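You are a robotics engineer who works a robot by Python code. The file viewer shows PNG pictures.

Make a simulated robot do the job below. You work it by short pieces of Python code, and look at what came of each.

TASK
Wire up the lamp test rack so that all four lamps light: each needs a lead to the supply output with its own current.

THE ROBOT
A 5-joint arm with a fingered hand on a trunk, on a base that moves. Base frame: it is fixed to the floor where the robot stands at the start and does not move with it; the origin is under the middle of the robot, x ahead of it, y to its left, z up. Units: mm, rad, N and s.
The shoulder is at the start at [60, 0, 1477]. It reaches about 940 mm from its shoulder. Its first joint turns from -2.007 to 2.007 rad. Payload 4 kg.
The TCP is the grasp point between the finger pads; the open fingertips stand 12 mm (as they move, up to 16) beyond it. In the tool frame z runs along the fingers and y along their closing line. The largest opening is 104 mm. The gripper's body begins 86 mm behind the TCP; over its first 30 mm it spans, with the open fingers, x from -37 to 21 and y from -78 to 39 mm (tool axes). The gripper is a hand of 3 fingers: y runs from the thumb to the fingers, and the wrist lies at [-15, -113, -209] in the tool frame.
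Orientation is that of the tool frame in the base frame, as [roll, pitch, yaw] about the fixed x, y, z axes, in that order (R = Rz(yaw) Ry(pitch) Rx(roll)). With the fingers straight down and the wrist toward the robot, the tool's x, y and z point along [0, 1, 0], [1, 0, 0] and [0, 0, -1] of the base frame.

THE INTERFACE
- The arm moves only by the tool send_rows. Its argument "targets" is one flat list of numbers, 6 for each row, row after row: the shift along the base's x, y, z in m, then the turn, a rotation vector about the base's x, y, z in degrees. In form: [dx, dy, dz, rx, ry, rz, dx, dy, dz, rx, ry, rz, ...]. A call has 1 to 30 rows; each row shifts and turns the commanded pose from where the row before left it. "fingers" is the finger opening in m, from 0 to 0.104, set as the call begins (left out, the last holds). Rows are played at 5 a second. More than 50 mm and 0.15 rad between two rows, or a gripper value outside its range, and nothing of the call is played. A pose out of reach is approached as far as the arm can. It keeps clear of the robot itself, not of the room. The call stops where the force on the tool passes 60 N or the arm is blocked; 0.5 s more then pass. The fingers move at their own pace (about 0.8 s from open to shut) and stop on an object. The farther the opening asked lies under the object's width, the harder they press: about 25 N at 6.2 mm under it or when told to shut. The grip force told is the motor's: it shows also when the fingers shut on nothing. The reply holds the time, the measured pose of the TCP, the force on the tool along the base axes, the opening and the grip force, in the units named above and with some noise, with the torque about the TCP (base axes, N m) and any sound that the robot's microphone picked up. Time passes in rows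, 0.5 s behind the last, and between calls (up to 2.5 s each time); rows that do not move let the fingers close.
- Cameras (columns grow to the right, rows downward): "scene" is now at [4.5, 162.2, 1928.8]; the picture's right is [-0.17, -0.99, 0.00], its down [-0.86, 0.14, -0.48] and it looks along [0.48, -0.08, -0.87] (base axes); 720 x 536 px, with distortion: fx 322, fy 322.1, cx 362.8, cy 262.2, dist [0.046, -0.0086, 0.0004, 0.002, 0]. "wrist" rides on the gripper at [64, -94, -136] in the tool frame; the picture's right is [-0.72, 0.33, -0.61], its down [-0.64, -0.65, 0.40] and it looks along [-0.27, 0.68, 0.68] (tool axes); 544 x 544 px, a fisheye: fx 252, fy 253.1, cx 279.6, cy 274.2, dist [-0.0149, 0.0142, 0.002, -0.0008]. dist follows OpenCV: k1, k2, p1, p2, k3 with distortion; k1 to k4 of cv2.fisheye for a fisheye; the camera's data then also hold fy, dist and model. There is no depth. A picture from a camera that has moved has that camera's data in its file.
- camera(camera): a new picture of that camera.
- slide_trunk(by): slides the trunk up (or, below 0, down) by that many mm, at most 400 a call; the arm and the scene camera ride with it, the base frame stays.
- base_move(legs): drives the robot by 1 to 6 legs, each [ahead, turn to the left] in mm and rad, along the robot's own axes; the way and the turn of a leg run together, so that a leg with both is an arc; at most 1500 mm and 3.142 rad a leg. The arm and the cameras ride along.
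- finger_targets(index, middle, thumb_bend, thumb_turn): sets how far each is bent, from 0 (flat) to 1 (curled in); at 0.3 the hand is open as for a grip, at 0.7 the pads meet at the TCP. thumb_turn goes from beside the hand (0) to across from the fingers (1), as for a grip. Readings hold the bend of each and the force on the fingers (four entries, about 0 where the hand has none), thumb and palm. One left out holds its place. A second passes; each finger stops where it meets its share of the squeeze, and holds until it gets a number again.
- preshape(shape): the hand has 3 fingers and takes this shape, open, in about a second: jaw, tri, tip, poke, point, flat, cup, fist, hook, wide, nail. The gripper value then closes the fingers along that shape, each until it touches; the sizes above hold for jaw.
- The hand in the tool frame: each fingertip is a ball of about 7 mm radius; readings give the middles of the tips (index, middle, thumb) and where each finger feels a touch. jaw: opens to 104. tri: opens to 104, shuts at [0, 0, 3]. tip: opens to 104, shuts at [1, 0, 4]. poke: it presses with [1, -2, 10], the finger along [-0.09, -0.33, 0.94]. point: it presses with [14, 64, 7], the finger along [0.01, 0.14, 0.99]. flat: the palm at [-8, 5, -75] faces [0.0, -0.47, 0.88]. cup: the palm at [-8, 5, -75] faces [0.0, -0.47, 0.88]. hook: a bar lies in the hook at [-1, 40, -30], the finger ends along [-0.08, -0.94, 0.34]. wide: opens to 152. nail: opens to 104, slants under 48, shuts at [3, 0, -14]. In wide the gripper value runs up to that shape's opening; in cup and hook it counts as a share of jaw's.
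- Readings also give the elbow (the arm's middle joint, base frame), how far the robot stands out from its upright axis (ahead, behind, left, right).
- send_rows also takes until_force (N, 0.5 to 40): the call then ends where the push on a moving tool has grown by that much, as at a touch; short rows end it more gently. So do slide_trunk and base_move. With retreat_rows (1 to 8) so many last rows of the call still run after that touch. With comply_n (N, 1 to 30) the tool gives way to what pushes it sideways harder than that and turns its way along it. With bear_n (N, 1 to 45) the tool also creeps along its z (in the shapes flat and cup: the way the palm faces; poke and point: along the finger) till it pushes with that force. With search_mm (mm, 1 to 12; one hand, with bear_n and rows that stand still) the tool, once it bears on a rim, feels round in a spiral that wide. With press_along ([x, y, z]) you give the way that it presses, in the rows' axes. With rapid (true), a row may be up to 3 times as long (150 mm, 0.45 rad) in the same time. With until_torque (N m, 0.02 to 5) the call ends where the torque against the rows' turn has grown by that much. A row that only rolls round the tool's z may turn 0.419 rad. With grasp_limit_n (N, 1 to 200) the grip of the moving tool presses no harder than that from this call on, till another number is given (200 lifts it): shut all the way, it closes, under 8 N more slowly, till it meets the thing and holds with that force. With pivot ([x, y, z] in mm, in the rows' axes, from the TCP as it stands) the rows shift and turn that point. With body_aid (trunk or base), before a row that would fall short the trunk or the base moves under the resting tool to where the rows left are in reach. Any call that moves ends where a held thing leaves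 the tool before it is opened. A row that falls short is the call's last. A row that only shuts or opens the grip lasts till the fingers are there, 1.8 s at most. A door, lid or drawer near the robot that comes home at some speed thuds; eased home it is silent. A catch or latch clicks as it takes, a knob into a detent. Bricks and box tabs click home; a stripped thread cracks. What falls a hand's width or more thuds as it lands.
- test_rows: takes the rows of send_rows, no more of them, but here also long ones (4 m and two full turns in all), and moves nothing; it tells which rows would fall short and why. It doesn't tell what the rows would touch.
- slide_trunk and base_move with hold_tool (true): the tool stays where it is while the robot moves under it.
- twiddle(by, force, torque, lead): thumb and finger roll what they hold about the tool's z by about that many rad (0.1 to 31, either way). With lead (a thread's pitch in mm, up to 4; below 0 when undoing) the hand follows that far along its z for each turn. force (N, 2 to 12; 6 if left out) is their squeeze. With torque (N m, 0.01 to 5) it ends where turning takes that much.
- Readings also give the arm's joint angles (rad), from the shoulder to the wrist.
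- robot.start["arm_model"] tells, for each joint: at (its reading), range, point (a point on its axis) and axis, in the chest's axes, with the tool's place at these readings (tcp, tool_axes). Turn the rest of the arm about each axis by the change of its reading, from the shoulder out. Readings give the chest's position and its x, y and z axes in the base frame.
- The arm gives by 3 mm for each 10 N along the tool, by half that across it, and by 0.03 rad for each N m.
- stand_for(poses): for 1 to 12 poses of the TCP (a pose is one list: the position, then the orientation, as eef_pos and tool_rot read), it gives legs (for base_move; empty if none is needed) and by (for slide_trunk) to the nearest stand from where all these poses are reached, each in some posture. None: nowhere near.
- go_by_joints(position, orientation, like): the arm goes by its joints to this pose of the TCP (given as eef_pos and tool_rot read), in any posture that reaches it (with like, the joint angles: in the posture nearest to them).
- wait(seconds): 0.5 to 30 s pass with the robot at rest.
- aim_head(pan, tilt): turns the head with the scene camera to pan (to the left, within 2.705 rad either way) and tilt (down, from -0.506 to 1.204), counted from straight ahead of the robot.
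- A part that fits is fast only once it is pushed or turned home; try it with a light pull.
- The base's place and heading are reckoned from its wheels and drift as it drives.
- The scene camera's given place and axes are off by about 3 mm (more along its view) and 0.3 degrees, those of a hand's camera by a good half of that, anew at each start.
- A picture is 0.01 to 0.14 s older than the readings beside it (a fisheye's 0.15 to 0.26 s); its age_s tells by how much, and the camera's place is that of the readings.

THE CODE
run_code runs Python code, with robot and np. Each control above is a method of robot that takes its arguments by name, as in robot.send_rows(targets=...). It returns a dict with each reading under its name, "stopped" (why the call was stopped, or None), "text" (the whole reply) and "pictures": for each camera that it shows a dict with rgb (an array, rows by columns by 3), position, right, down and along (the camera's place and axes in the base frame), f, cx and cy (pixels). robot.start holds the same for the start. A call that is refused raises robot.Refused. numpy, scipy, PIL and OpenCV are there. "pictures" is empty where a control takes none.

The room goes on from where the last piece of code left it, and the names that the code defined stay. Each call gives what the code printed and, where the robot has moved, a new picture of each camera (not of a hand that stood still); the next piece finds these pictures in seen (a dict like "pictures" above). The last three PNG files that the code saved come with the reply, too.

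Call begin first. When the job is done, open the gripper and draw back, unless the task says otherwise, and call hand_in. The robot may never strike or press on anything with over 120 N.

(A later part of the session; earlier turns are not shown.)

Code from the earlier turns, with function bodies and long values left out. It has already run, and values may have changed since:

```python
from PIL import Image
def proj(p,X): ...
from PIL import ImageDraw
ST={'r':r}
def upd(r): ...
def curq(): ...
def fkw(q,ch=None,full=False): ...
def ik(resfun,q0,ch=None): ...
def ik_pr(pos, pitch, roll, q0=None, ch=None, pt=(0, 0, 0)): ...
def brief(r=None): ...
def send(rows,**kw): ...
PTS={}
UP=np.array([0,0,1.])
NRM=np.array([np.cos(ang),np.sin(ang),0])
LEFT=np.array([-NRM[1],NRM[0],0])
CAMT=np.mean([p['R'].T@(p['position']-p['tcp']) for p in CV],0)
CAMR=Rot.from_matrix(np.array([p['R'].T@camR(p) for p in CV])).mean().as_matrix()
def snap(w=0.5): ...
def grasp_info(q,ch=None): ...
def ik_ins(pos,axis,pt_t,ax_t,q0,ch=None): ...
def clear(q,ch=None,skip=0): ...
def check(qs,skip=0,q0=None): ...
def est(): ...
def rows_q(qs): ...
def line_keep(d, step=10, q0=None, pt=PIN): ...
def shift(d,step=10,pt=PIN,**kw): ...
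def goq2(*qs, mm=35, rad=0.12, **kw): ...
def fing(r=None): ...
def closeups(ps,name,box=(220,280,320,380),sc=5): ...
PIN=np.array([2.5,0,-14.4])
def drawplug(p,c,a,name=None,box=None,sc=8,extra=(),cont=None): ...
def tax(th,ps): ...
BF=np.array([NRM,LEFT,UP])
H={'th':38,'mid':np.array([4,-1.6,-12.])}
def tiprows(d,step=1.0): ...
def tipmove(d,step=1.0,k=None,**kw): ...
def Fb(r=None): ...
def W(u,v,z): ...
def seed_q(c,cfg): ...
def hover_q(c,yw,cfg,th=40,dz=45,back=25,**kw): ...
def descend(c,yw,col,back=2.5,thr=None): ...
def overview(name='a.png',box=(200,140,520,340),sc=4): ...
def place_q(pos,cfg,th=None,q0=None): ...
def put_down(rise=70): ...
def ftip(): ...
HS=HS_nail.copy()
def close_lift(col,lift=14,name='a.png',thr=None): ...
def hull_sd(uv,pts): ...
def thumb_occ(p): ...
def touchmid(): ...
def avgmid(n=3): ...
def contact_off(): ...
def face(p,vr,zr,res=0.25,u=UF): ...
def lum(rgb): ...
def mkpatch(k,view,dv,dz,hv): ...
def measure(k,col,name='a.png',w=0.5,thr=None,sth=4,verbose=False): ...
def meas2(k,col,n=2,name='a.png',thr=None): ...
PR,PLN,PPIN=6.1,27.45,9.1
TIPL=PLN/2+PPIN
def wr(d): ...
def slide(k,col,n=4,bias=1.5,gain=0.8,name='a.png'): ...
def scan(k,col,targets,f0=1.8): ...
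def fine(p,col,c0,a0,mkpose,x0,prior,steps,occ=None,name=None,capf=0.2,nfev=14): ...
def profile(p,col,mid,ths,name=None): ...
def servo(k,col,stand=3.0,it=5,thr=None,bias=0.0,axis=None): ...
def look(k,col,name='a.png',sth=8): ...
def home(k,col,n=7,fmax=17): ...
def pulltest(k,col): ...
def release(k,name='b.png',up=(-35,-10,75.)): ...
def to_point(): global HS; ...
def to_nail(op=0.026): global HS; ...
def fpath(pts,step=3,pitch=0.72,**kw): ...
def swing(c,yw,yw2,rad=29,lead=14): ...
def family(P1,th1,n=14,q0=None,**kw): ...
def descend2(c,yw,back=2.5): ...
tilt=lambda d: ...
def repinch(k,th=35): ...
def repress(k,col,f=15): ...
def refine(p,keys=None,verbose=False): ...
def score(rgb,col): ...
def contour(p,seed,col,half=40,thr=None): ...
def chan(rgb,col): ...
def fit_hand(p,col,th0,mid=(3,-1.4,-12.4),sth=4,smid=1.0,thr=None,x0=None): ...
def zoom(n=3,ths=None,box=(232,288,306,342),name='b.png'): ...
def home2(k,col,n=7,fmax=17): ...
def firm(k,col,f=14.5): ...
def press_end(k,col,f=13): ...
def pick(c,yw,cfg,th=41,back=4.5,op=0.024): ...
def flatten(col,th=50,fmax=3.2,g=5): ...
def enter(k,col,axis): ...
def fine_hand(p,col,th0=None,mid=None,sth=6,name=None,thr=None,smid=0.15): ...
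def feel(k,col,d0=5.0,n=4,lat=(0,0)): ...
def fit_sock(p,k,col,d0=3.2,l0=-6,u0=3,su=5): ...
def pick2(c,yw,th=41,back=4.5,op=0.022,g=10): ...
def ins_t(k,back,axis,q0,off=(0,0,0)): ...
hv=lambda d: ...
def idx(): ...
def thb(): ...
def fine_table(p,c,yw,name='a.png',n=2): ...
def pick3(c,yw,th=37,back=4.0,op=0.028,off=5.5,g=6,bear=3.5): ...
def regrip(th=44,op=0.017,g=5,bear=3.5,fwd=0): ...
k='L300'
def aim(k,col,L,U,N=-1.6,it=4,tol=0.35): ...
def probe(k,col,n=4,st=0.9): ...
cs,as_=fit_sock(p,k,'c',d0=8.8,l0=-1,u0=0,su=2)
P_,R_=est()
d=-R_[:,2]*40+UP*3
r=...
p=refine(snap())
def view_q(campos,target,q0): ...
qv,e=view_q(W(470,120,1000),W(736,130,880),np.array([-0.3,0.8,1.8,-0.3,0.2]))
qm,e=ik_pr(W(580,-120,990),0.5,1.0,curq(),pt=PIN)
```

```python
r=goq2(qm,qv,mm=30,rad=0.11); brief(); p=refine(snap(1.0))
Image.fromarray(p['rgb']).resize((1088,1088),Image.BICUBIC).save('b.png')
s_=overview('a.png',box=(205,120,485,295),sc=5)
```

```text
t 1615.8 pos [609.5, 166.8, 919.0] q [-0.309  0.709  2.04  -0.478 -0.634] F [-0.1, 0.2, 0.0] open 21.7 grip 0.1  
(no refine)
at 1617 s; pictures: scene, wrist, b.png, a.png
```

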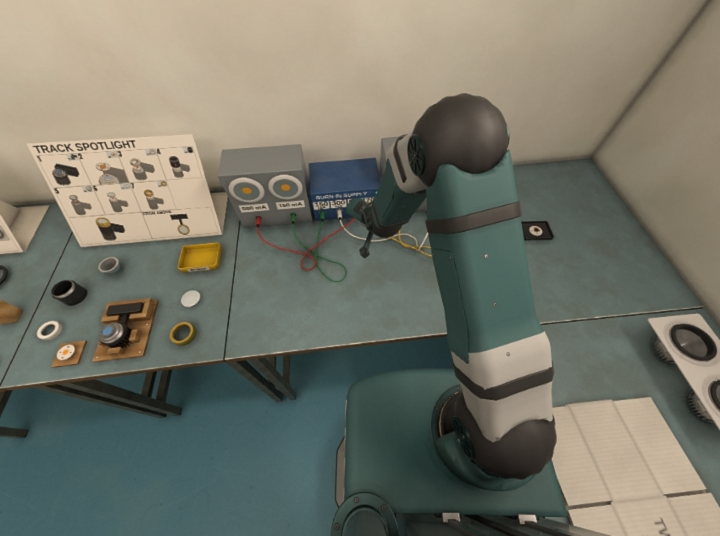

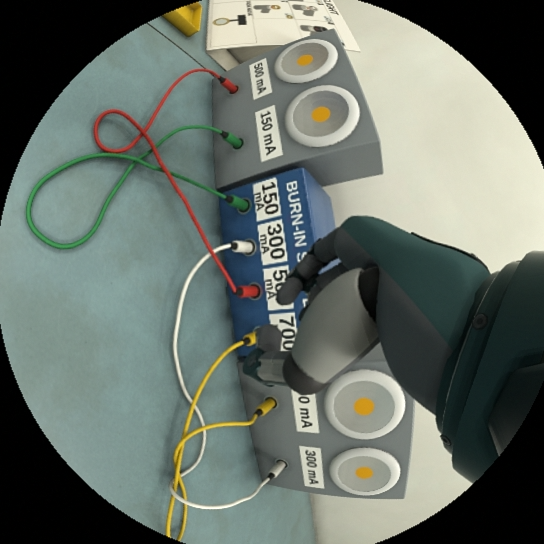

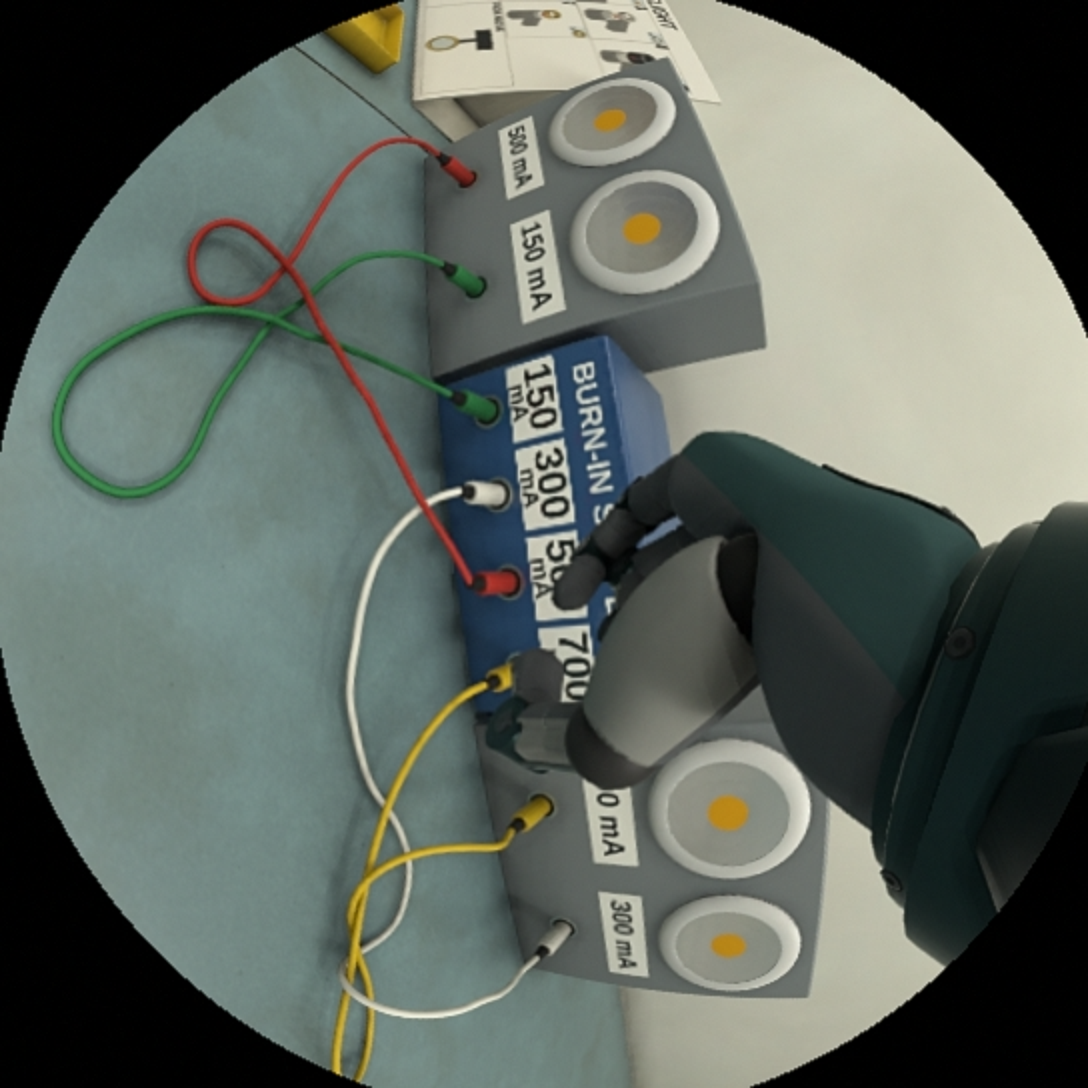

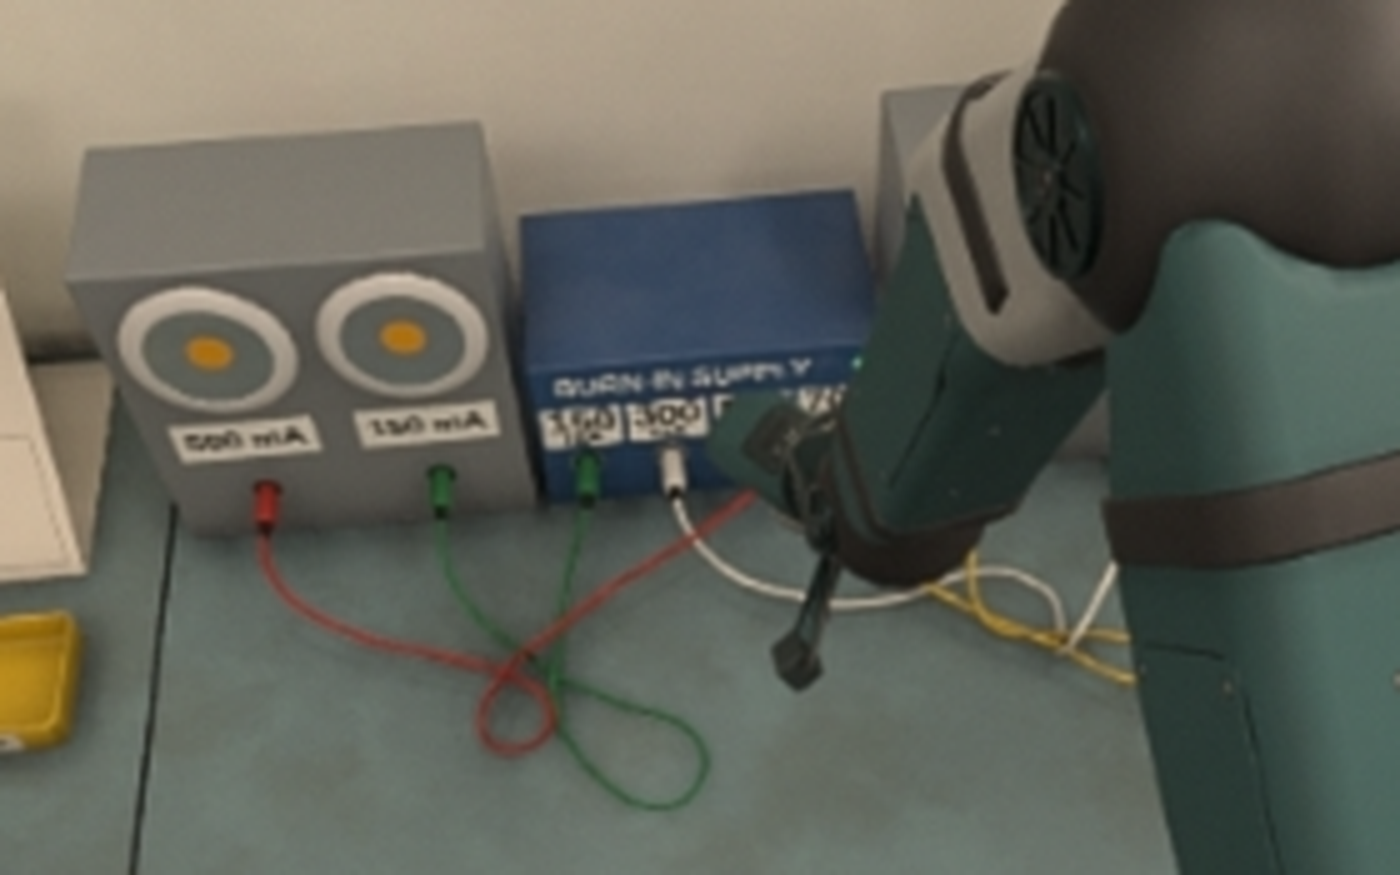

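```python
at=tax(np.radians(32),np.radians(-3)); ctI=np.array([8,-1.5,-11.5]); QI={}
q0=np.array([0.15,0.85,1.66,0.2,1.67])
for nm,v in (('L300',-150),('L700',-40),('S700',50),('S300',150),('S150',215),('L150',305),('L500',410)):
    q,e=ik_ins(W(736.4-42,v,845+78),NRM,ctI+at*TIPL,at,q0); q0=q; QI[nm]=q
    P_,R_=fkw(q); c_=P_+R_@CAMT; print(nm,q.round(2),round(e,2),(BF@c_).round(),[(round(a),b) for a,b in clear(q)])
print(check([qm]+list(QI.values())))
```

```text
L300 [0.15 0.82 1.69 0.21 1.68] 0.0 [ 658. -154. 1087.] [(101, '3'), (52, '5')]
L700 [-0.03  0.79  1.76  0.19  1.88] 0.0 [ 658.  -57. 1086.] [(99, '3'), (52, '5')]
S700 [-0.19  0.79  1.76  0.19  2.05] 0.0 [ 658.   22. 1085.] [(96, '2'), (58, '0')]
S300 [-0.36  0.82  1.71  0.2   2.23] 0.0 [ 658.  110. 1082.] [(93, '2'), (60, '1')]
S150 [-0.46  0.86  1.64  0.22  2.34] 0.0 [ 658.  167. 1080.] [(90, '2'), (55, '5')]
L150 [-0.59  0.93  1.5   0.26  2.49] 0.0 [ 658.  247. 1076.] [(87, '2'), (52, '5')]
L500 [-0.73  1.05  1.25  0.34  2.64] 0.0 [ 658.  340. 1071.] [(84, '2'), (52, '5')]
clear bench 84 (2) rack 49 (5)
48.780988352165195
at 1617 s; pictures: none, as the robot has not moved
```

```python
goq2(qm,mm=30,rad=0.11); IP={}
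for nm,q in QI.items():
    r=goq2(q,mm=25,rad=0.08)
    if r['stopped']: brief(); break
    IP[nm]=refine(snap(0.8))
COL={'L300':'c','L700':'y','S700':'y','S500':'r','S300':'c','S150':'g','L150':'g','L500':'r'}
SRC={'L300':'L300','L700':'L700','S700':'S700','S500':'S300','S300':'S300','S150':'S150','L150':'L150','L500':'L500'}
tiles=[]
for kk in ('L500','L150','S150','S300','S500','S700','L700','L300'):
    p=IP[SRC[kk]]
    try: cs,as_=fit_sock(p,kk,COL[kk],d0=8.8,l0=0,u0=2,su=1.5)
    except Exception as ex: print(kk,ex)
    cc=PTS[kk]-NRM*PLN/2; u,v=proj(p,cc)[0]
    drawplug(p,cc,NRM,'t.png',box=(int(u)-30,int(v)-24,int(u)+30,int(v)+24),sc=6); im=Image.open('t.png').convert('RGB'); ImageDraw.Draw(im).text((4,4),kk,fill=(255,255,0)); tiles.append(im)
w,h=tiles[0].size; M=Image.new('RGB',(4*w,2*h))
for i,t in enumerate(tiles): M.paste(t,((i%4)*w,(i//4)*h))
M.save('a.png')
```

```text
depth 8.87 tiltL -1.1 tiltU 3.3 off -0.31 cost 41 in tool [25.441 55.239 60.084]
depth 9.28 tiltL -2.4 tiltU 3.2 off -0.18 cost 48 in tool [23.43  54.557 60.986]
depth 9.23 tiltL -4.8 tiltU 8.0 off 0.03 cost 132 in tool [27.05  52.552 64.477]
depth 9.14 tiltL -1.4 tiltU 10.7 off -0.26 cost 246 in tool [16.493 47.253 73.014]
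depth 8.24 tiltL -3.3 tiltU 5.4 off 0.04 cost 65 in tool [38.412 81.54  38.798]
depth 8.60 tiltL -0.4 tiltU 5.6 off -0.27 cost 56 in tool [17.758 45.202 68.905]
depth 9.23 tiltL -2.7 tiltU 4.2 off 0.22 cost 31 in tool [20.685 41.677 73.132]
depth 8.85 tiltL -2.8 tiltU 10.3 off 0.14 cost 66 in tool [16.841 34.688 74.156]
at 1637 s; pictures: scene, wrist, t.png, a.png
```

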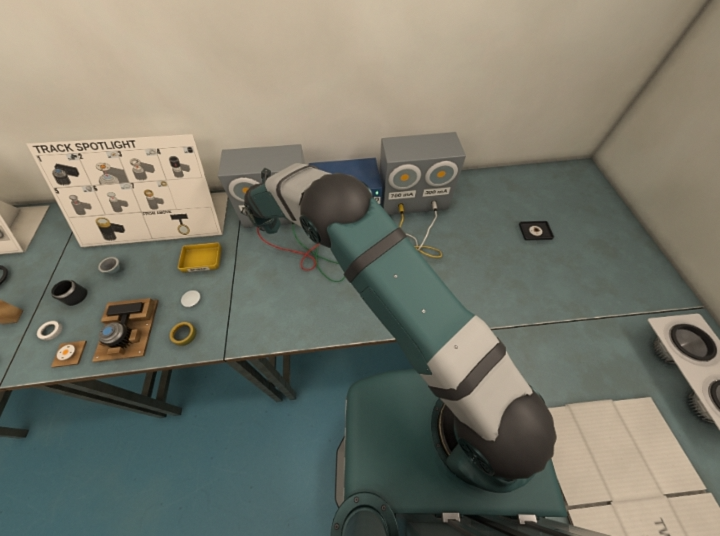

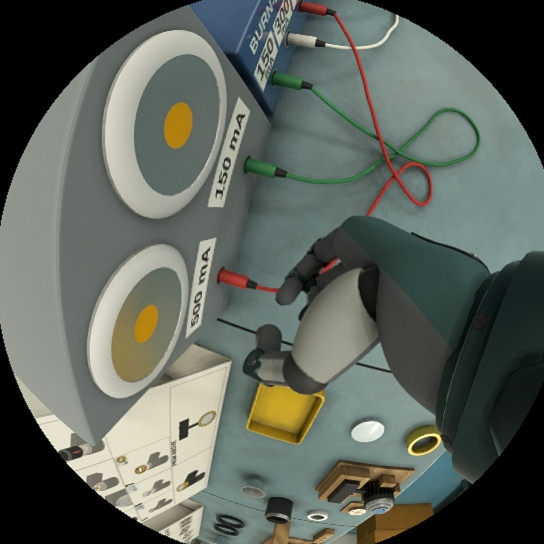

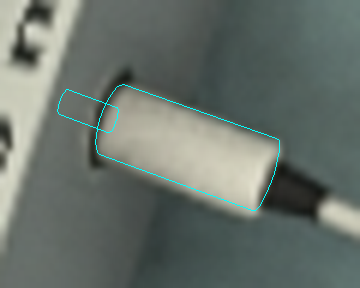

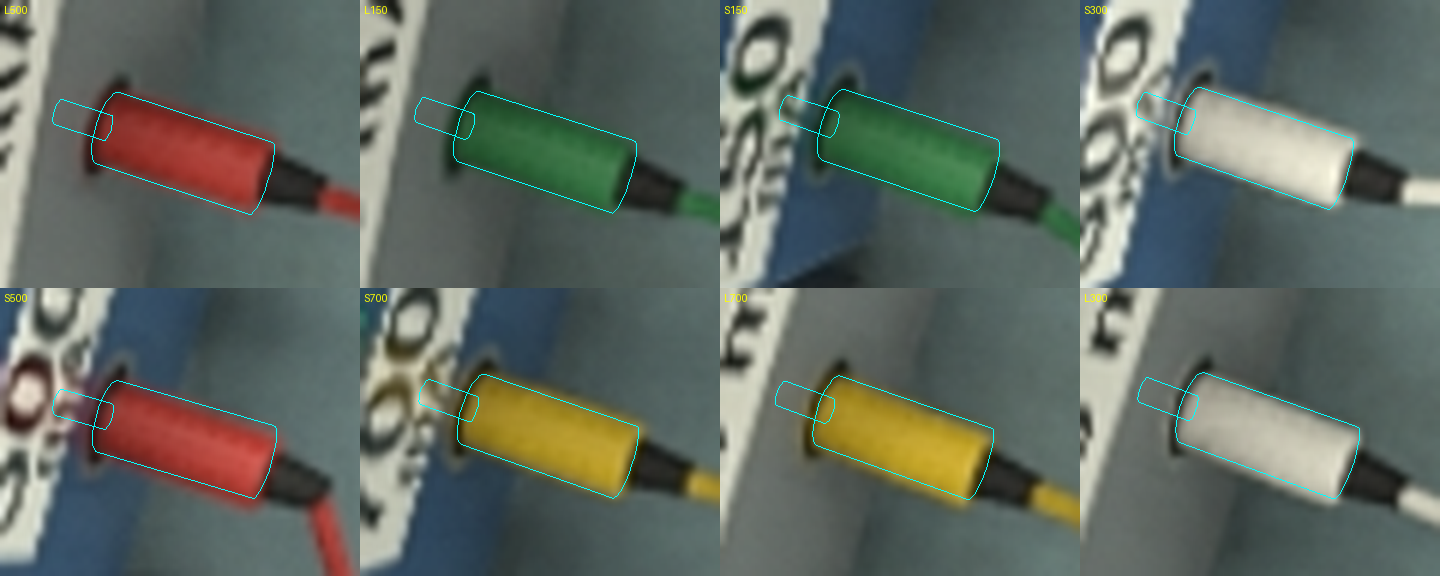

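```python
qs_=[QI['L150'],QI['S150']]
q1,e=ik_ins(W(736.4-25,108,845+62),NRM,ctI+at*TIPL,at,QI['S300']); q2,e=ik_ins(W(736.4-25,52,845+62),NRM,ctI+at*TIPL,at,q1)
print(check(qs_+[QI['S300'],q1,q2])); goq2(*qs_,QI['S300'],mm=25,rad=0.08); tiles=[]
for kk,q in (('S500',q1),('S700',q2)):
    r=goq2(q,mm=12,rad=0.06)
    for j in range(2):
        p=refine(snap(0.7)); cs,as_=fit_sock(p,kk,COL[kk],d0=8.8,l0=0,u0=2,su=1.5)
    cc=PTS[kk]-NRM*PLN/2; u,v=proj(p,cc)[0]
    drawplug(p,cc,NRM,'t.png',box=(int(u)-36,int(v)-30,int(u)+36,int(v)+30),sc=9); tiles.append(Image.open('t.png').convert('RGB'))
w,h=tiles[0].size; M=Image.new('RGB',(2*w,h))
for i,t in enumerate(tiles): M.paste(t,(i*w,0))
M.save('a.png'); import os; os.remove('t.png')
```

```text
clear bench 78 (2) rack 40 (5)
40.318957758721886
depth 8.15 tiltL -3.8 tiltU 4.5 off -0.09 cost 62 in tool [13.151 36.618 47.611]
depth 8.14 tiltL -3.7 tiltU 4.4 off -0.06 cost 62 in tool [13.135 36.637 47.558]
depth 8.34 tiltL -0.1 tiltU 3.5 off -0.25 cost 50 in tool [11.607 33.931 50.84 ]
depth 8.33 tiltL -0.0 tiltU 3.7 off -0.24 cost 55 in tool [11.587 34.028 50.873]
at 1645 s; pictures: scene, wrist, a.png
```

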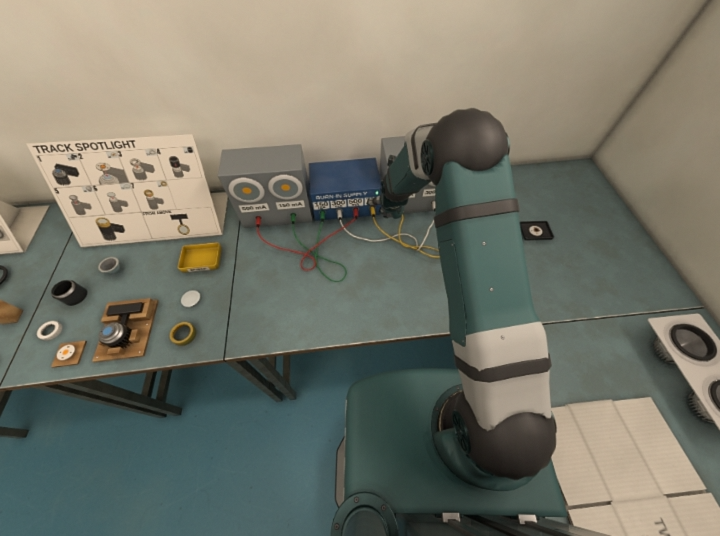

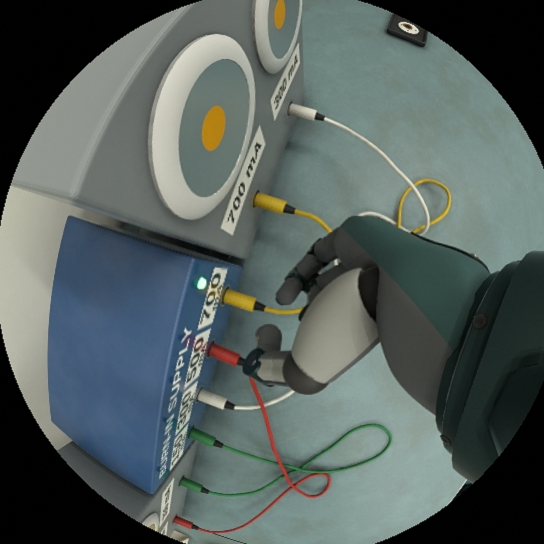

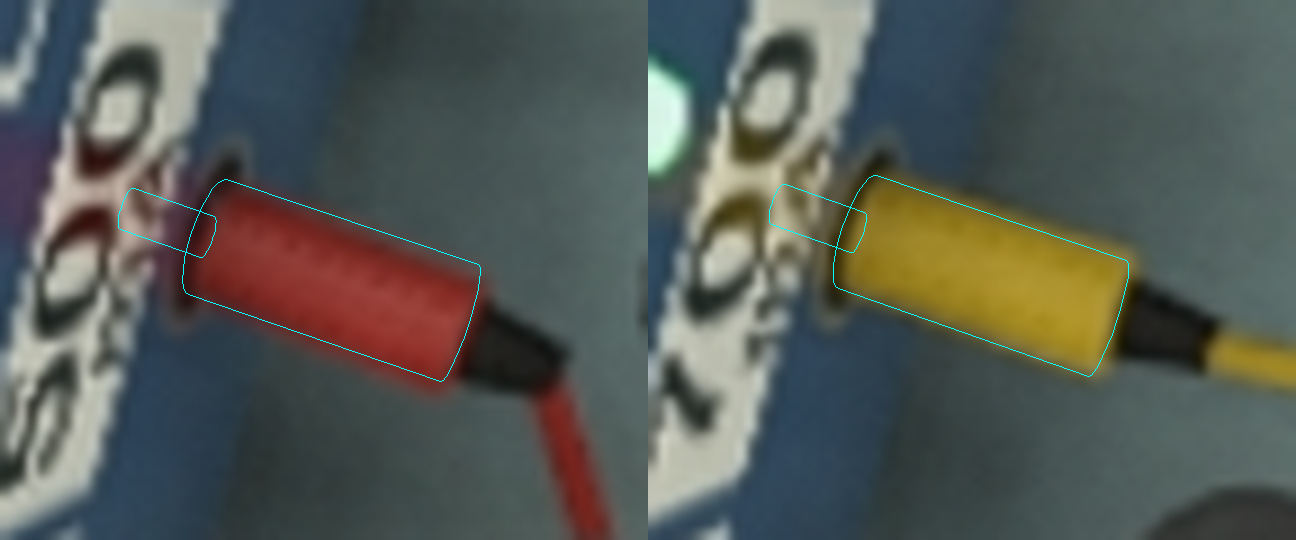

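```python
goq2(q1,mm=12,rad=0.06)
def lampcol(p,v):
    X=W(733,v,965); u_,v_=proj(p,X)[0]; return p['rgb'][int(v_)-1:int(v_)+2,int(u_)-1:int(u_)+2].reshape(-1,3).mean(0).round()
for j in range(3):
    p=refine(snap(0.7 if j==0 else 30)); print(ST['r']['text'].split('\n')[0][:80],[l for l in ST['r']['text'].split('\n') if 'heard' in l])
    for kk in ('S500','S700'): fit_sock(p,kk,COL[kk],d0=8.5,l0=0,u0=2,su=1.5)
s_=overview('a.png',box=(205,120,485,295),sc=5)
```

```text
time_s: 1647.5 []
depth 8.15 tiltL -3.7 tiltU 5.2 off 0.00 cost 63 in tool [12.378 38.683 48.449]
depth 8.38 tiltL 0.4 tiltU 4.5 off -0.29 cost 51 in tool [35.248 76.541 15.61 ]
time_s: 1677.5 []
depth 8.14 tiltL -3.8 tiltU 5.3 off 0.02 cost 61 in tool [12.323 38.681 48.478]
depth 8.43 tiltL 0.3 tiltU 4.7 off -0.30 cost 46 in tool [35.252 76.561 15.65 ]
time_s: 1707.5 []
depth 8.14 tiltL -3.8 tiltU 5.0 off 0.01 cost 63 in tool [12.339 38.643 48.422]
depth 8.42 tiltL 0.4 tiltU 4.6 off -0.28 cost 47 in tool [35.255 76.548 15.628]
at 1708 s; pictures: scene, wrist, a.png
```

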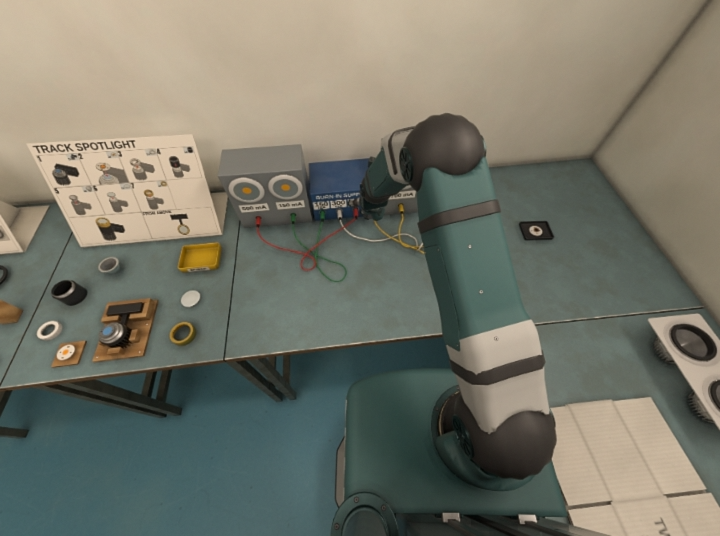

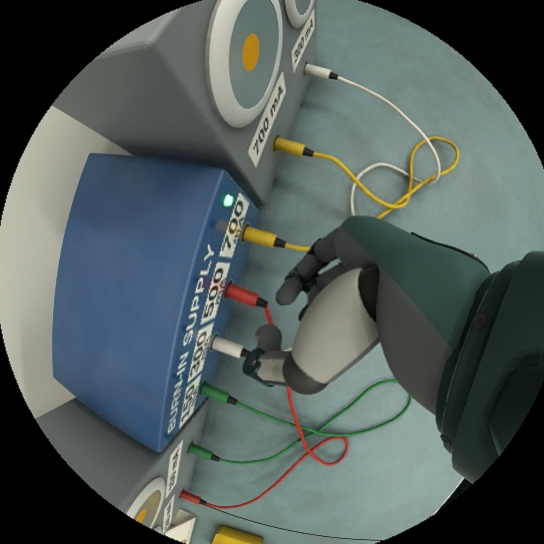

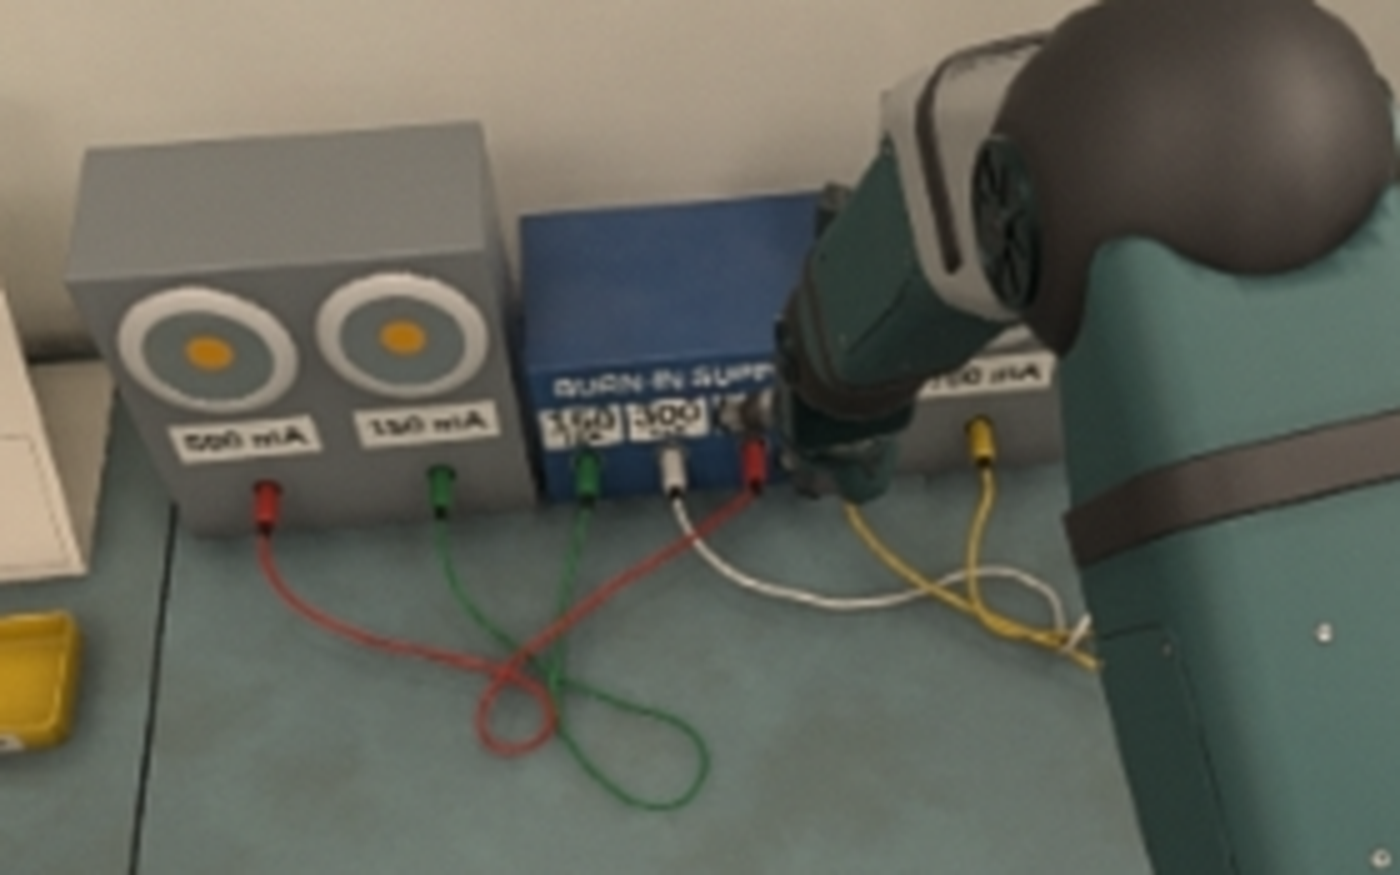

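```python
q3,e=ik_ins(W(736.4-25,161,845+62),NRM,ctI+at*TIPL,at,q1); q4,e=ik_ins(W(736.4-25,214,845+62),NRM,ctI+at*TIPL,at,q3)
print(check([q3,q4])); tiles=[]
for kk,q in (('S300',q3),('S150',q4)):
    r=goq2(q,mm=12,rad=0.06)
    for j in range(2):
        p=refine(snap(0.7)); cs,as_=fit_sock(p,kk,COL[kk],d0=8.8,l0=0,u0=3,su=0.5)
    cc=PTS[kk]-NRM*PLN/2; u,v=proj(p,cc)[0]
    drawplug(p,cc,NRM,'t.png',box=(int(u)-36,int(v)-30,int(u)+36,int(v)+30),sc=9); tiles.append(Image.open('t.png').convert('RGB'))
w,h=tiles[0].size; M=Image.new('RGB',(2*w,h))
for i,t in enumerate(tiles): M.paste(t,(i*w,0))
M.save('a.png'); os.remove('t.png')
print({kk:(BF@PTS[kk]).round(1) for kk in COL})
```

```text
clear bench 75 (2) rack 39 (5)
39.09180272477719
depth 9.20 tiltL -1.1 tiltU 9.6 off -0.35 cost 226 in tool [15.79  39.927 48.29 ]
depth 9.14 tiltL -1.2 tiltU 9.6 off -0.33 cost 232 in tool [15.704 39.908 48.294]
depth 8.72 tiltL -3.5 tiltU 3.4 off -0.00 cost 108 in tool [14.074 38.25  46.823]
depth 8.75 tiltL -3.5 tiltU 3.4 off 0.01 cost 118 in tool [14.046 38.227 46.859]
{'L300': array([ 736.3, -143.7,  845.4]), 'L700': array([736.3, -34.2, 845.3]), 'S700': array([736.6,  59.6, 844.7]), 'S500': array([736.5, 113.4, 844.9]), 'S300': array([736.7, 167.3, 844.9]), 'S150': array([736.5, 221. , 845.1]), 'L150': array([736.2, 314.2, 845.6]), 'L500': array([736.4, 423.6, 845.8])}
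at 1713 s; pictures: scene, wrist, a.png
```

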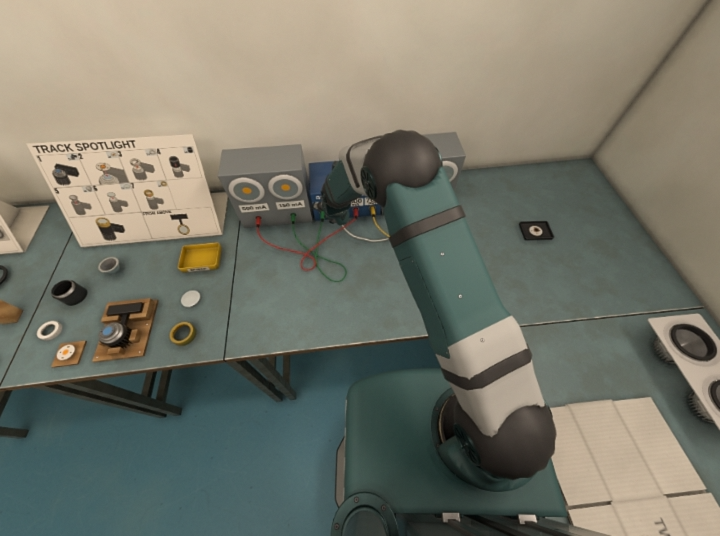

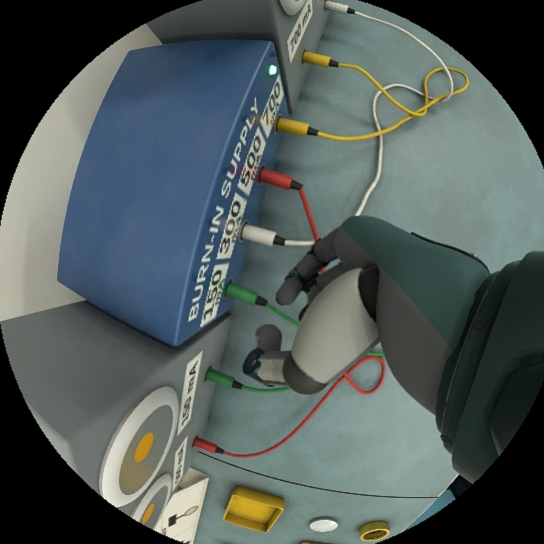

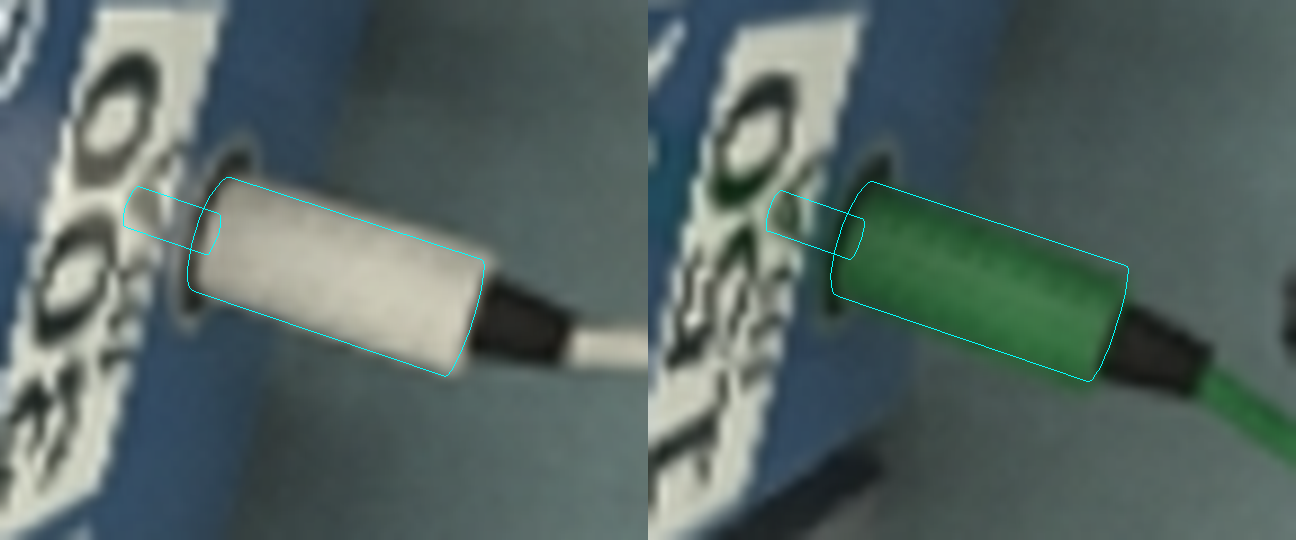

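```python
def plugclear(q,kk):
    P_,R_=fkw(q); best=[]
    for o in COL:
        if o==kk: continue
        a=PTS[o]; b=PTS[o]-NRM*40
        for i,h_ in enumerate(HS):
            c_=P_+R_@h_[:3]; t=np.clip((c_-a)@(b-a)/1600,0,1); best.append((round(float(np.linalg.norm(c_-a-t*(b-a))-h_[3]-6.3),1),o,i))
    return sorted(best)[:3]
print(np.array(HS).round())
at=tax(np.radians(33),np.radians(-3)); midT=np.array([3,-1.0,-14.8])
for kk in ('S500','S700','S300'):
    q,e=ik_ins(PTS[kk]-NRM*(PLN/2+5.5),NRM,midT,at,q1); P_,R_=fkw(q)
    print(kk,q.round(2),plugclear(q,kk),[(round(a),b) for a,b in clear(q,skip=2)],'cam',(BF@(P_+R_@CAMT)).round())
    qa=line_keep(-R_[:,2]*20+UP*1.5,40,q0=q)[-1]; print('   backed',plugclear(qa,kk))
```

```text
[[   3.   15.  -14.    8.]
 [   3.  -15.  -14.    9.]
 [   0.   46.  -40.    9.]
 [   2.   33.  -24.    8.]
 [   0.   28.  -70.   13.]
 [   2.  -38.  -14.   11.]
 [   0.  -50.  -48.   14.]
 [   0.  -45.  -80.   20.]
 [ -12.    0.  -45.    9.]
 [ -15.   22.  -38.   10.]
 [ -15.   28.  -65.   13.]
 [  -8.   10. -100.   30.]
 [  -8.  -48. -100.   30.]
 [ -15.  -50. -125.   46.]
 [ -15.  -71. -153.   46.]
 [ -15. -113. -209.   55.]
 [  64.  -94. -136.   22.]]
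S500 [-0.28  1.08  1.46  0.18  2.16] [(-2.0, 'S700', 4), (6.5, 'S700', 2), (6.9, 'S700', 10)] [(15, '2'), (6, '5')] cam [ 708.   78. 1005.]
   backed [(-3.5, 'S700', 2), (0.7, 'S700', 3), (12.0, 'S700', 9)]
S700 [-0.2   1.07  1.48  0.18  2.07] [(19.3, 'S500', 5), (27.2, 'L700', 4), (29.1, 'S500', 1)] [(17, '2'), (1, '16')] cam [ 708.   30. 1006.]
   backed [(22.1, 'L700', 2), (28.3, 'L700', 4), (36.6, 'L700', 10)]
S300 [-0.36  1.1   1.41  0.2   2.25] [(-3.6, 'S500', 4), (6.6, 'S500', 10), (8.8, 'S500', 2)] [(14, '2'), (6, '5')] cam [ 708.  126. 1003.]
   backed [(-2.3, 'S500', 2), (1.9, 'S500', 3), (11.6, 'S500', 9)]
at 1713 s; pictures: none, as the robot has not moved
```

```python
def segd(c_,a,b):
    t=np.clip((c_-a)@(b-a)/((b-a)@(b-a)),0,1); return np.linalg.norm(c_-a-t*(b-a))
def obst(kk):
    O=[]
    for o in COL:
        a=PTS[o]-NRM*6; O.append((a,PTS[o]-NRM*24,6.3,o)); O.append((PTS[o]-NRM*27,PTS[o]-NRM*38-UP*2,3.8,o+'t'))
    O+=[(W(698,60,842),W(670,55,828),2,'yc'),(W(670,55,828),W(640,25,806),2,'yc'),(W(699,116,842),W(665,160,826),2,'rc'),(W(665,160,826),W(630,230,810),2,'rc'),(W(698,168,842),W(670,162,825),2,'wc')]
    return O
HS2=np.array(HS,float); HS2[0]=[2.5,17.3,-13.5,7.2]; HS2[1]=[2.5,-18.3,-14.8,7.5]
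def pc2(q,kk):
    P_,R_=fkw(q); return sorted((round(float(segd(P_+R_@h_[:3],a,b)-h_[3]-r_),1),nm,i) for i,h_ in enumerate(HS2) for a,b,r_,nm in obst(kk))[:3]
kk='S500'
for th,psi in ((33,-3),(33,-12),(33,6),(27,-3),(27,-12),(39,-3),(39,-12),(22,-8)):
    at=tax(np.radians(th),np.radians(psi)); q,e=ik_ins(PTS[kk]-NRM*(PLN/2+7.5)+LEFT*1-UP*1,NRM,midT,at,q1); P_,R_=fkw(q)
    print(th,psi,'ytilt',round(grasp_info(q)['ytilt']),pc2(q,kk),[(round(a),b) for a,b in clear(q,skip=2)],'cam',(BF@(P_+R_@CAMT)).round())
```

```text
33 -3 ytilt -47 [(3.5, 'S500', 1), (4.1, 'yc', 4), (4.4, 'S700t', 4)] [(14, '2'), (8, '5')] cam [ 706.   79. 1004.]
33 -12 ytilt -47 [(3.2, 'S500', 1), (4.8, 'S500', 0), (6.9, 'yc', 2)] [(16, '2'), (2, '5')] cam [ 720.   75. 1003.]
33 6 ytilt -44 [(-0.5, 'S700t', 4), (0.2, 'yc', 4), (0.5, 'yc', 10)] [(15, '2'), (14, '5')] cam [ 691.   83. 1003.]
27 -3 ytilt -44 [(3.6, 'S500', 1), (3.8, 'S700t', 4), (4.6, 'S700t', 2)] [(18, '2'), (8, '5')] cam [ 720.   86. 1005.]
27 -12 ytilt -44 [(3.3, 'S500', 1), (3.4, 'yc', 2), (4.7, 'S500', 0)] [(18, '3'), (3, '5')] cam [ 734.   82. 1004.]
39 -3 ytilt -50 [(2.8, 'yc', 4), (3.4, 'S500', 1), (5.1, 'S500', 0)] [(11, '2'), (8, '5')] cam [ 692.   72. 1001.]
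39 -12 ytilt -51 [(3.1, 'S500', 1), (4.9, 'S500', 0), (7.5, 'S500t', 0)] [(12, '2'), (2, '5')] cam [ 707.   69. 1001.]
22 -8 ytilt -42 [(1.6, 'yc', 2), (1.9, 'S700t', 2), (3.5, 'S500', 1)] [(19, '3'), (5, '5')] cam [ 740.   89. 1004.]
at 1713 s; pictures: none, as the robot has not moved
```

```python
def plan_press(kk,th,psi,back,q0,L=1,U=-1):
    at=tax(np.radians(th),np.radians(psi)); q,e=ik_ins(PTS[kk]-NRM*(PLN/2+back)+LEFT*L+UP*U,NRM,midT,at,q0); P_,R_=fkw(q)
    O=obst(kk); C=[(P_+R_@h_[:3],h_[3]) for h_ in HS2[:12]]; res=[]
    for az in range(-60,61,10):
        for el in range(10,91,10):
            d=-NRM*np.cos(np.radians(el))+UP*np.sin(np.radians(el)); d=d*np.cos(np.radians(az))+LEFT*np.sin(np.radians(az))
            m=min(segd(c_+d*s,a,b)-r1-r2 for s in (3,6,9,12,16,20,25,30,40) for c_,r1 in C for a,b,r2,nm in O if abs((a-c_)@LEFT)<90)
            res.append((round(float(m),1),az,el,d))
    res.sort(key=lambda x:-x[0]); print(kk,pc2(q,kk),[(round(a),b) for a,b in clear(q,skip=2)],[r_[:3] for r_ in res[:6]]); return q,at,res[0][3]
qS,atS,dS=plan_press('S500',36,-7,7.5,q1); print(BF@dS)
qY,atY,dY=plan_press('S700',37,-3,6.0,q1,L=0); print(BF@dY)
```

```text
S500 [(3.4, 'S500', 1), (5.0, 'S500', 0), (5.8, 'yc', 4)] [(13, '2'), (6, '5')] [(3.7, 0, 10), (1.9, 10, 10), (1.6, 0, 20), (1.2, -10, 10), (1.0, -10, 20), (0.7, -10, 30)]
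[-0.985 -0.     0.174]
S700 [(2.8, 'S700', 1), (5.6, 'S700', 0), (6.6, 'yc', 9)] [(14, '2'), (7, '5')] [(3.7, -30, 80), (3.7, -30, 90), (3.6, -30, 70), (3.6, -20, 50), (3.5, -30, 60), (3.5, -10, 30)]
[-0.15  -0.5    0.853]
at 1713 s; pictures: none, as the robot has not moved
```

```python
k='S500'; H['k']=k
for s in (22,30,40):
    print(s,[pc2(line_keep(dS*s+UP*h,200,q0=qS)[-1],k)[0] for h in (0,6,12,20,30,45)])
qA=line_keep(dS*30+UP*60,200,q0=qS)[-1]; qB=line_keep(dS*30,200,q0=qS)[-1]
print(check([qA,qB]))
upd(robot.send_rows(targets=[0]*12,fingers=0.021)); upd(robot.finger_targets(middle=1.0))
r=goq2(qA,mm=15,rad=0.06); brief(); r=send(rows_q(line_keep(-UP*48,6)),until_force=2.5); brief(); fing()
p=refine(snap()); cs,as_=fit_sock(p,k,'r',d0=8.2,l0=-3.7,u0=4,su=0.7); tgt=cs-as_*7.5
print('to go',BF@(tgt-(p['tcp']+p['R']@midT)))
Image.fromarray(p['rgb']).crop((160,180,420,440)).resize((1040,1040),Image.BICUBIC).save('a.png')
```

```text
22 [(4.5, 'S500t', 0), (1.5, 'S500t', 0), (1.1, 'S500t', 0), (4.6, 'S500t', 0), (12.3, 'S500t', 0), (26.0, 'S500t', 0)]
30 [(6.8, 'yc', 2), (6.8, 'S500t', 0), (6.9, 'S500t', 0), (10.0, 'S500t', 0), (16.7, 'S500t', 0), (29.5, 'S500t', 0)]
40 [(12.5, 'yc', 2), (13.4, 'yc', 2), (15.8, 'S500t', 0), (18.4, 'S500t', 0), (24.1, 'S500t', 0), (35.4, 'S500t', 0)]
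clear bench 18 (2) rack 34 (5)
18.184445656814773
t 1716.9 pos [668.9, 206.4, 898.6] q [-0.297  0.867  1.662  0.202  2.264] F [-0.3, -0.4, 0.6] open 21.8 grip 0.1  
t 1719.2 pos [670.5, 206.6, 849.8] q [-0.298  0.984  1.611  0.136  2.267] F [-0.9, 0.4, 0.1] open 21.8 grip 0.0  
  tips [1.8, 17.8, -13.9] [1.4, -19.1, -14.8] touch None ff [0.1, 0.1, 0.1, 0.0, 0.0, 0.0] open 21.8 grip 0.0
depth 7.95 tiltL -3.8 tiltU 4.0 off -0.02 cost 57 in tool [28.506  7.749 15.711]
to go [ 29.724  -0.392 -17.079]
at 1720 s; pictures: scene, wrist, a.png
```

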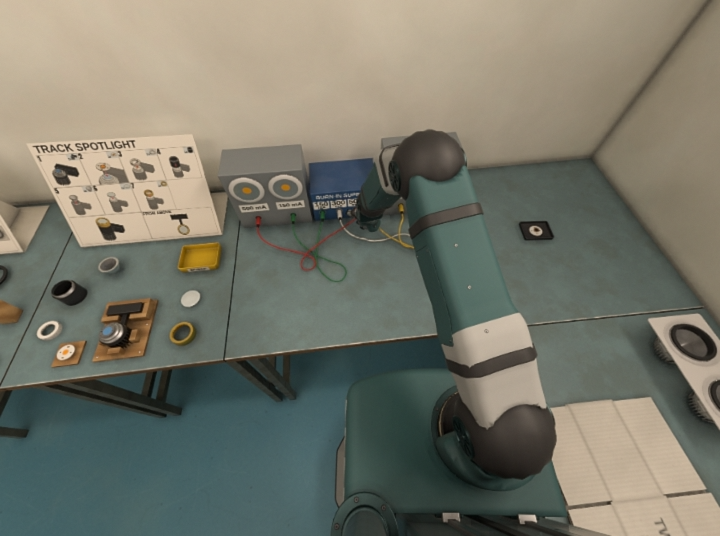

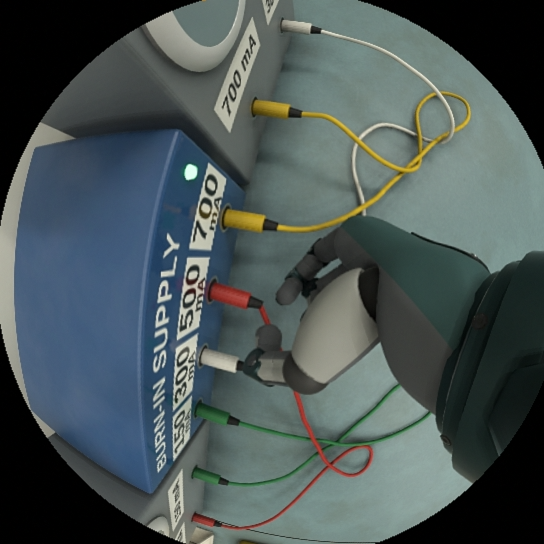

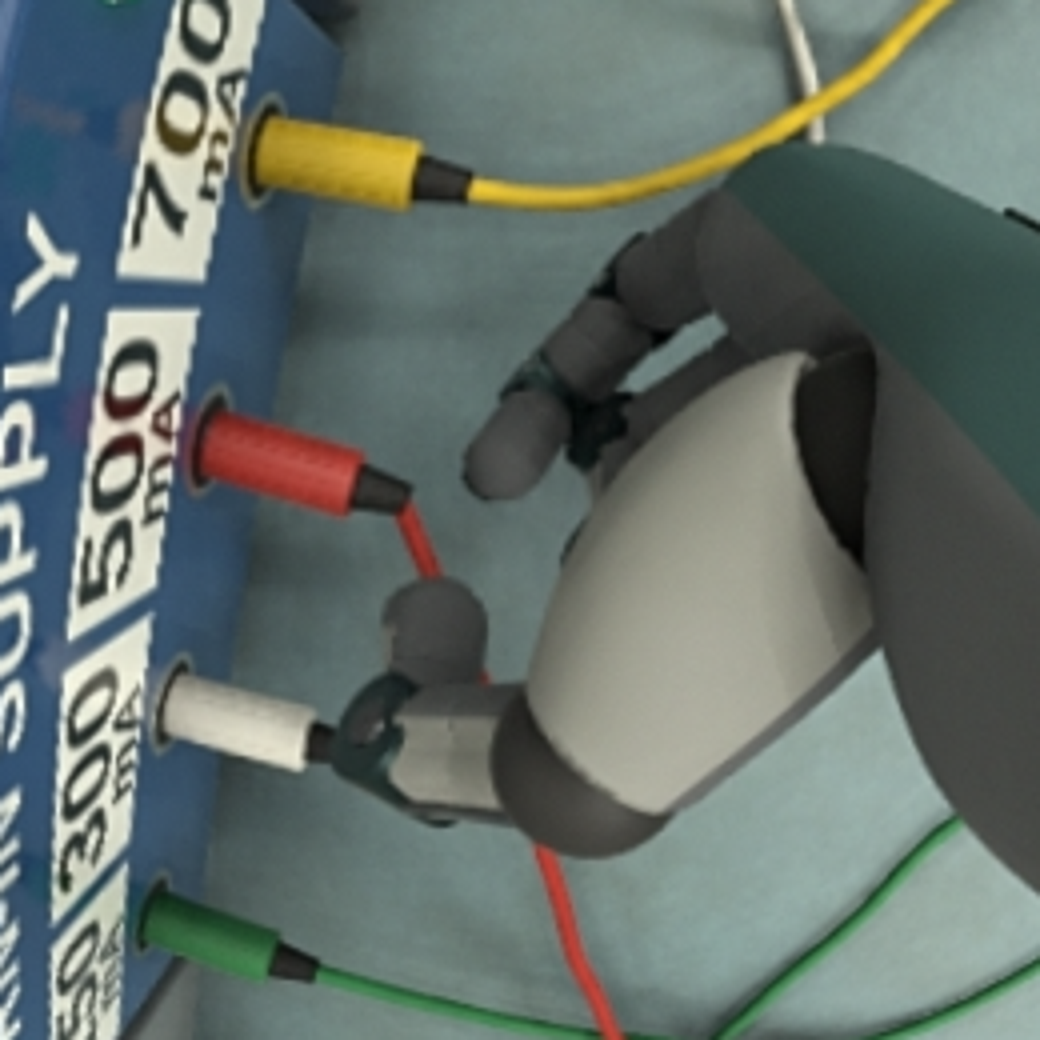

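```python
def togo(p,tgt): return tgt-(p['tcp']+p['R']@midT)
pp=[]
for rem in ([29,0,-5.5],[15,0,-2.7],[5,0,-1],[0,0,0],[0,0,0]):
    d=togo(p,tgt)-BF.T@np.array(rem,float)
    if np.linalg.norm(d)<0.9: continue
    r=send(rows_q(line_keep(d,2.5)),until_force=2.5); p=refine(snap()); pp.append(p); print(BF@togo(p,tgt),Fb(),r['stopped']); fing()
    if r['stopped'] and max(ST['r']['finger forces'])>0.8: break
closeups(pp[-3:],'a.png',box=(200,200,380,400),sc=3)
```

```text
[29.869  1.115 -6.944] [-0.326  0.14  -0.14 ] None
  tips [1.8, 17.8, -13.9] [1.4, -19.1, -14.8] touch None ff [0.1, 0.0, 0.0, 0.1, 0.0, 0.0] open 21.8 grip 0.1
[14.591 -1.641 -1.428] [-0.188 -0.058  0.03 ] None
  tips [1.8, 17.8, -13.9] [1.4, -19.1, -14.8] touch None ff [0.0, 0.1, 0.0, 0.0, 0.0, 0.0] open 21.8 grip 0.1
[ 4.899  1.071 -1.828] [-1.35   0.414 -0.47 ] None
  tips [1.8, 17.8, -13.9] [1.4, -19.1, -14.8] touch None ff [0.0, 0.0, 0.1, 0.1, 0.0, 0.0] open 21.8 grip 0.1
[0.381 1.107 0.79 ] [-2.056  0.579  0.21 ] None
  tips [1.8, 17.8, -13.9] [1.4, -19.1, -14.8] touch None ff [0.0, 0.0, 0.0, 0.0, 0.0, 0.1] open 21.8 grip 0.1
[ 0.334 -0.734 -0.259] [-1.151  0.148  0.08 ] None
  tips [1.8, 17.8, -13.9] [1.4, -19.1, -14.8] touch None ff [0.1, 0.0, 0.1, 0.0, 0.0, 0.1] open 21.8 grip 0.0
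at 1728 s; pictures: scene, wrist, a.png
```

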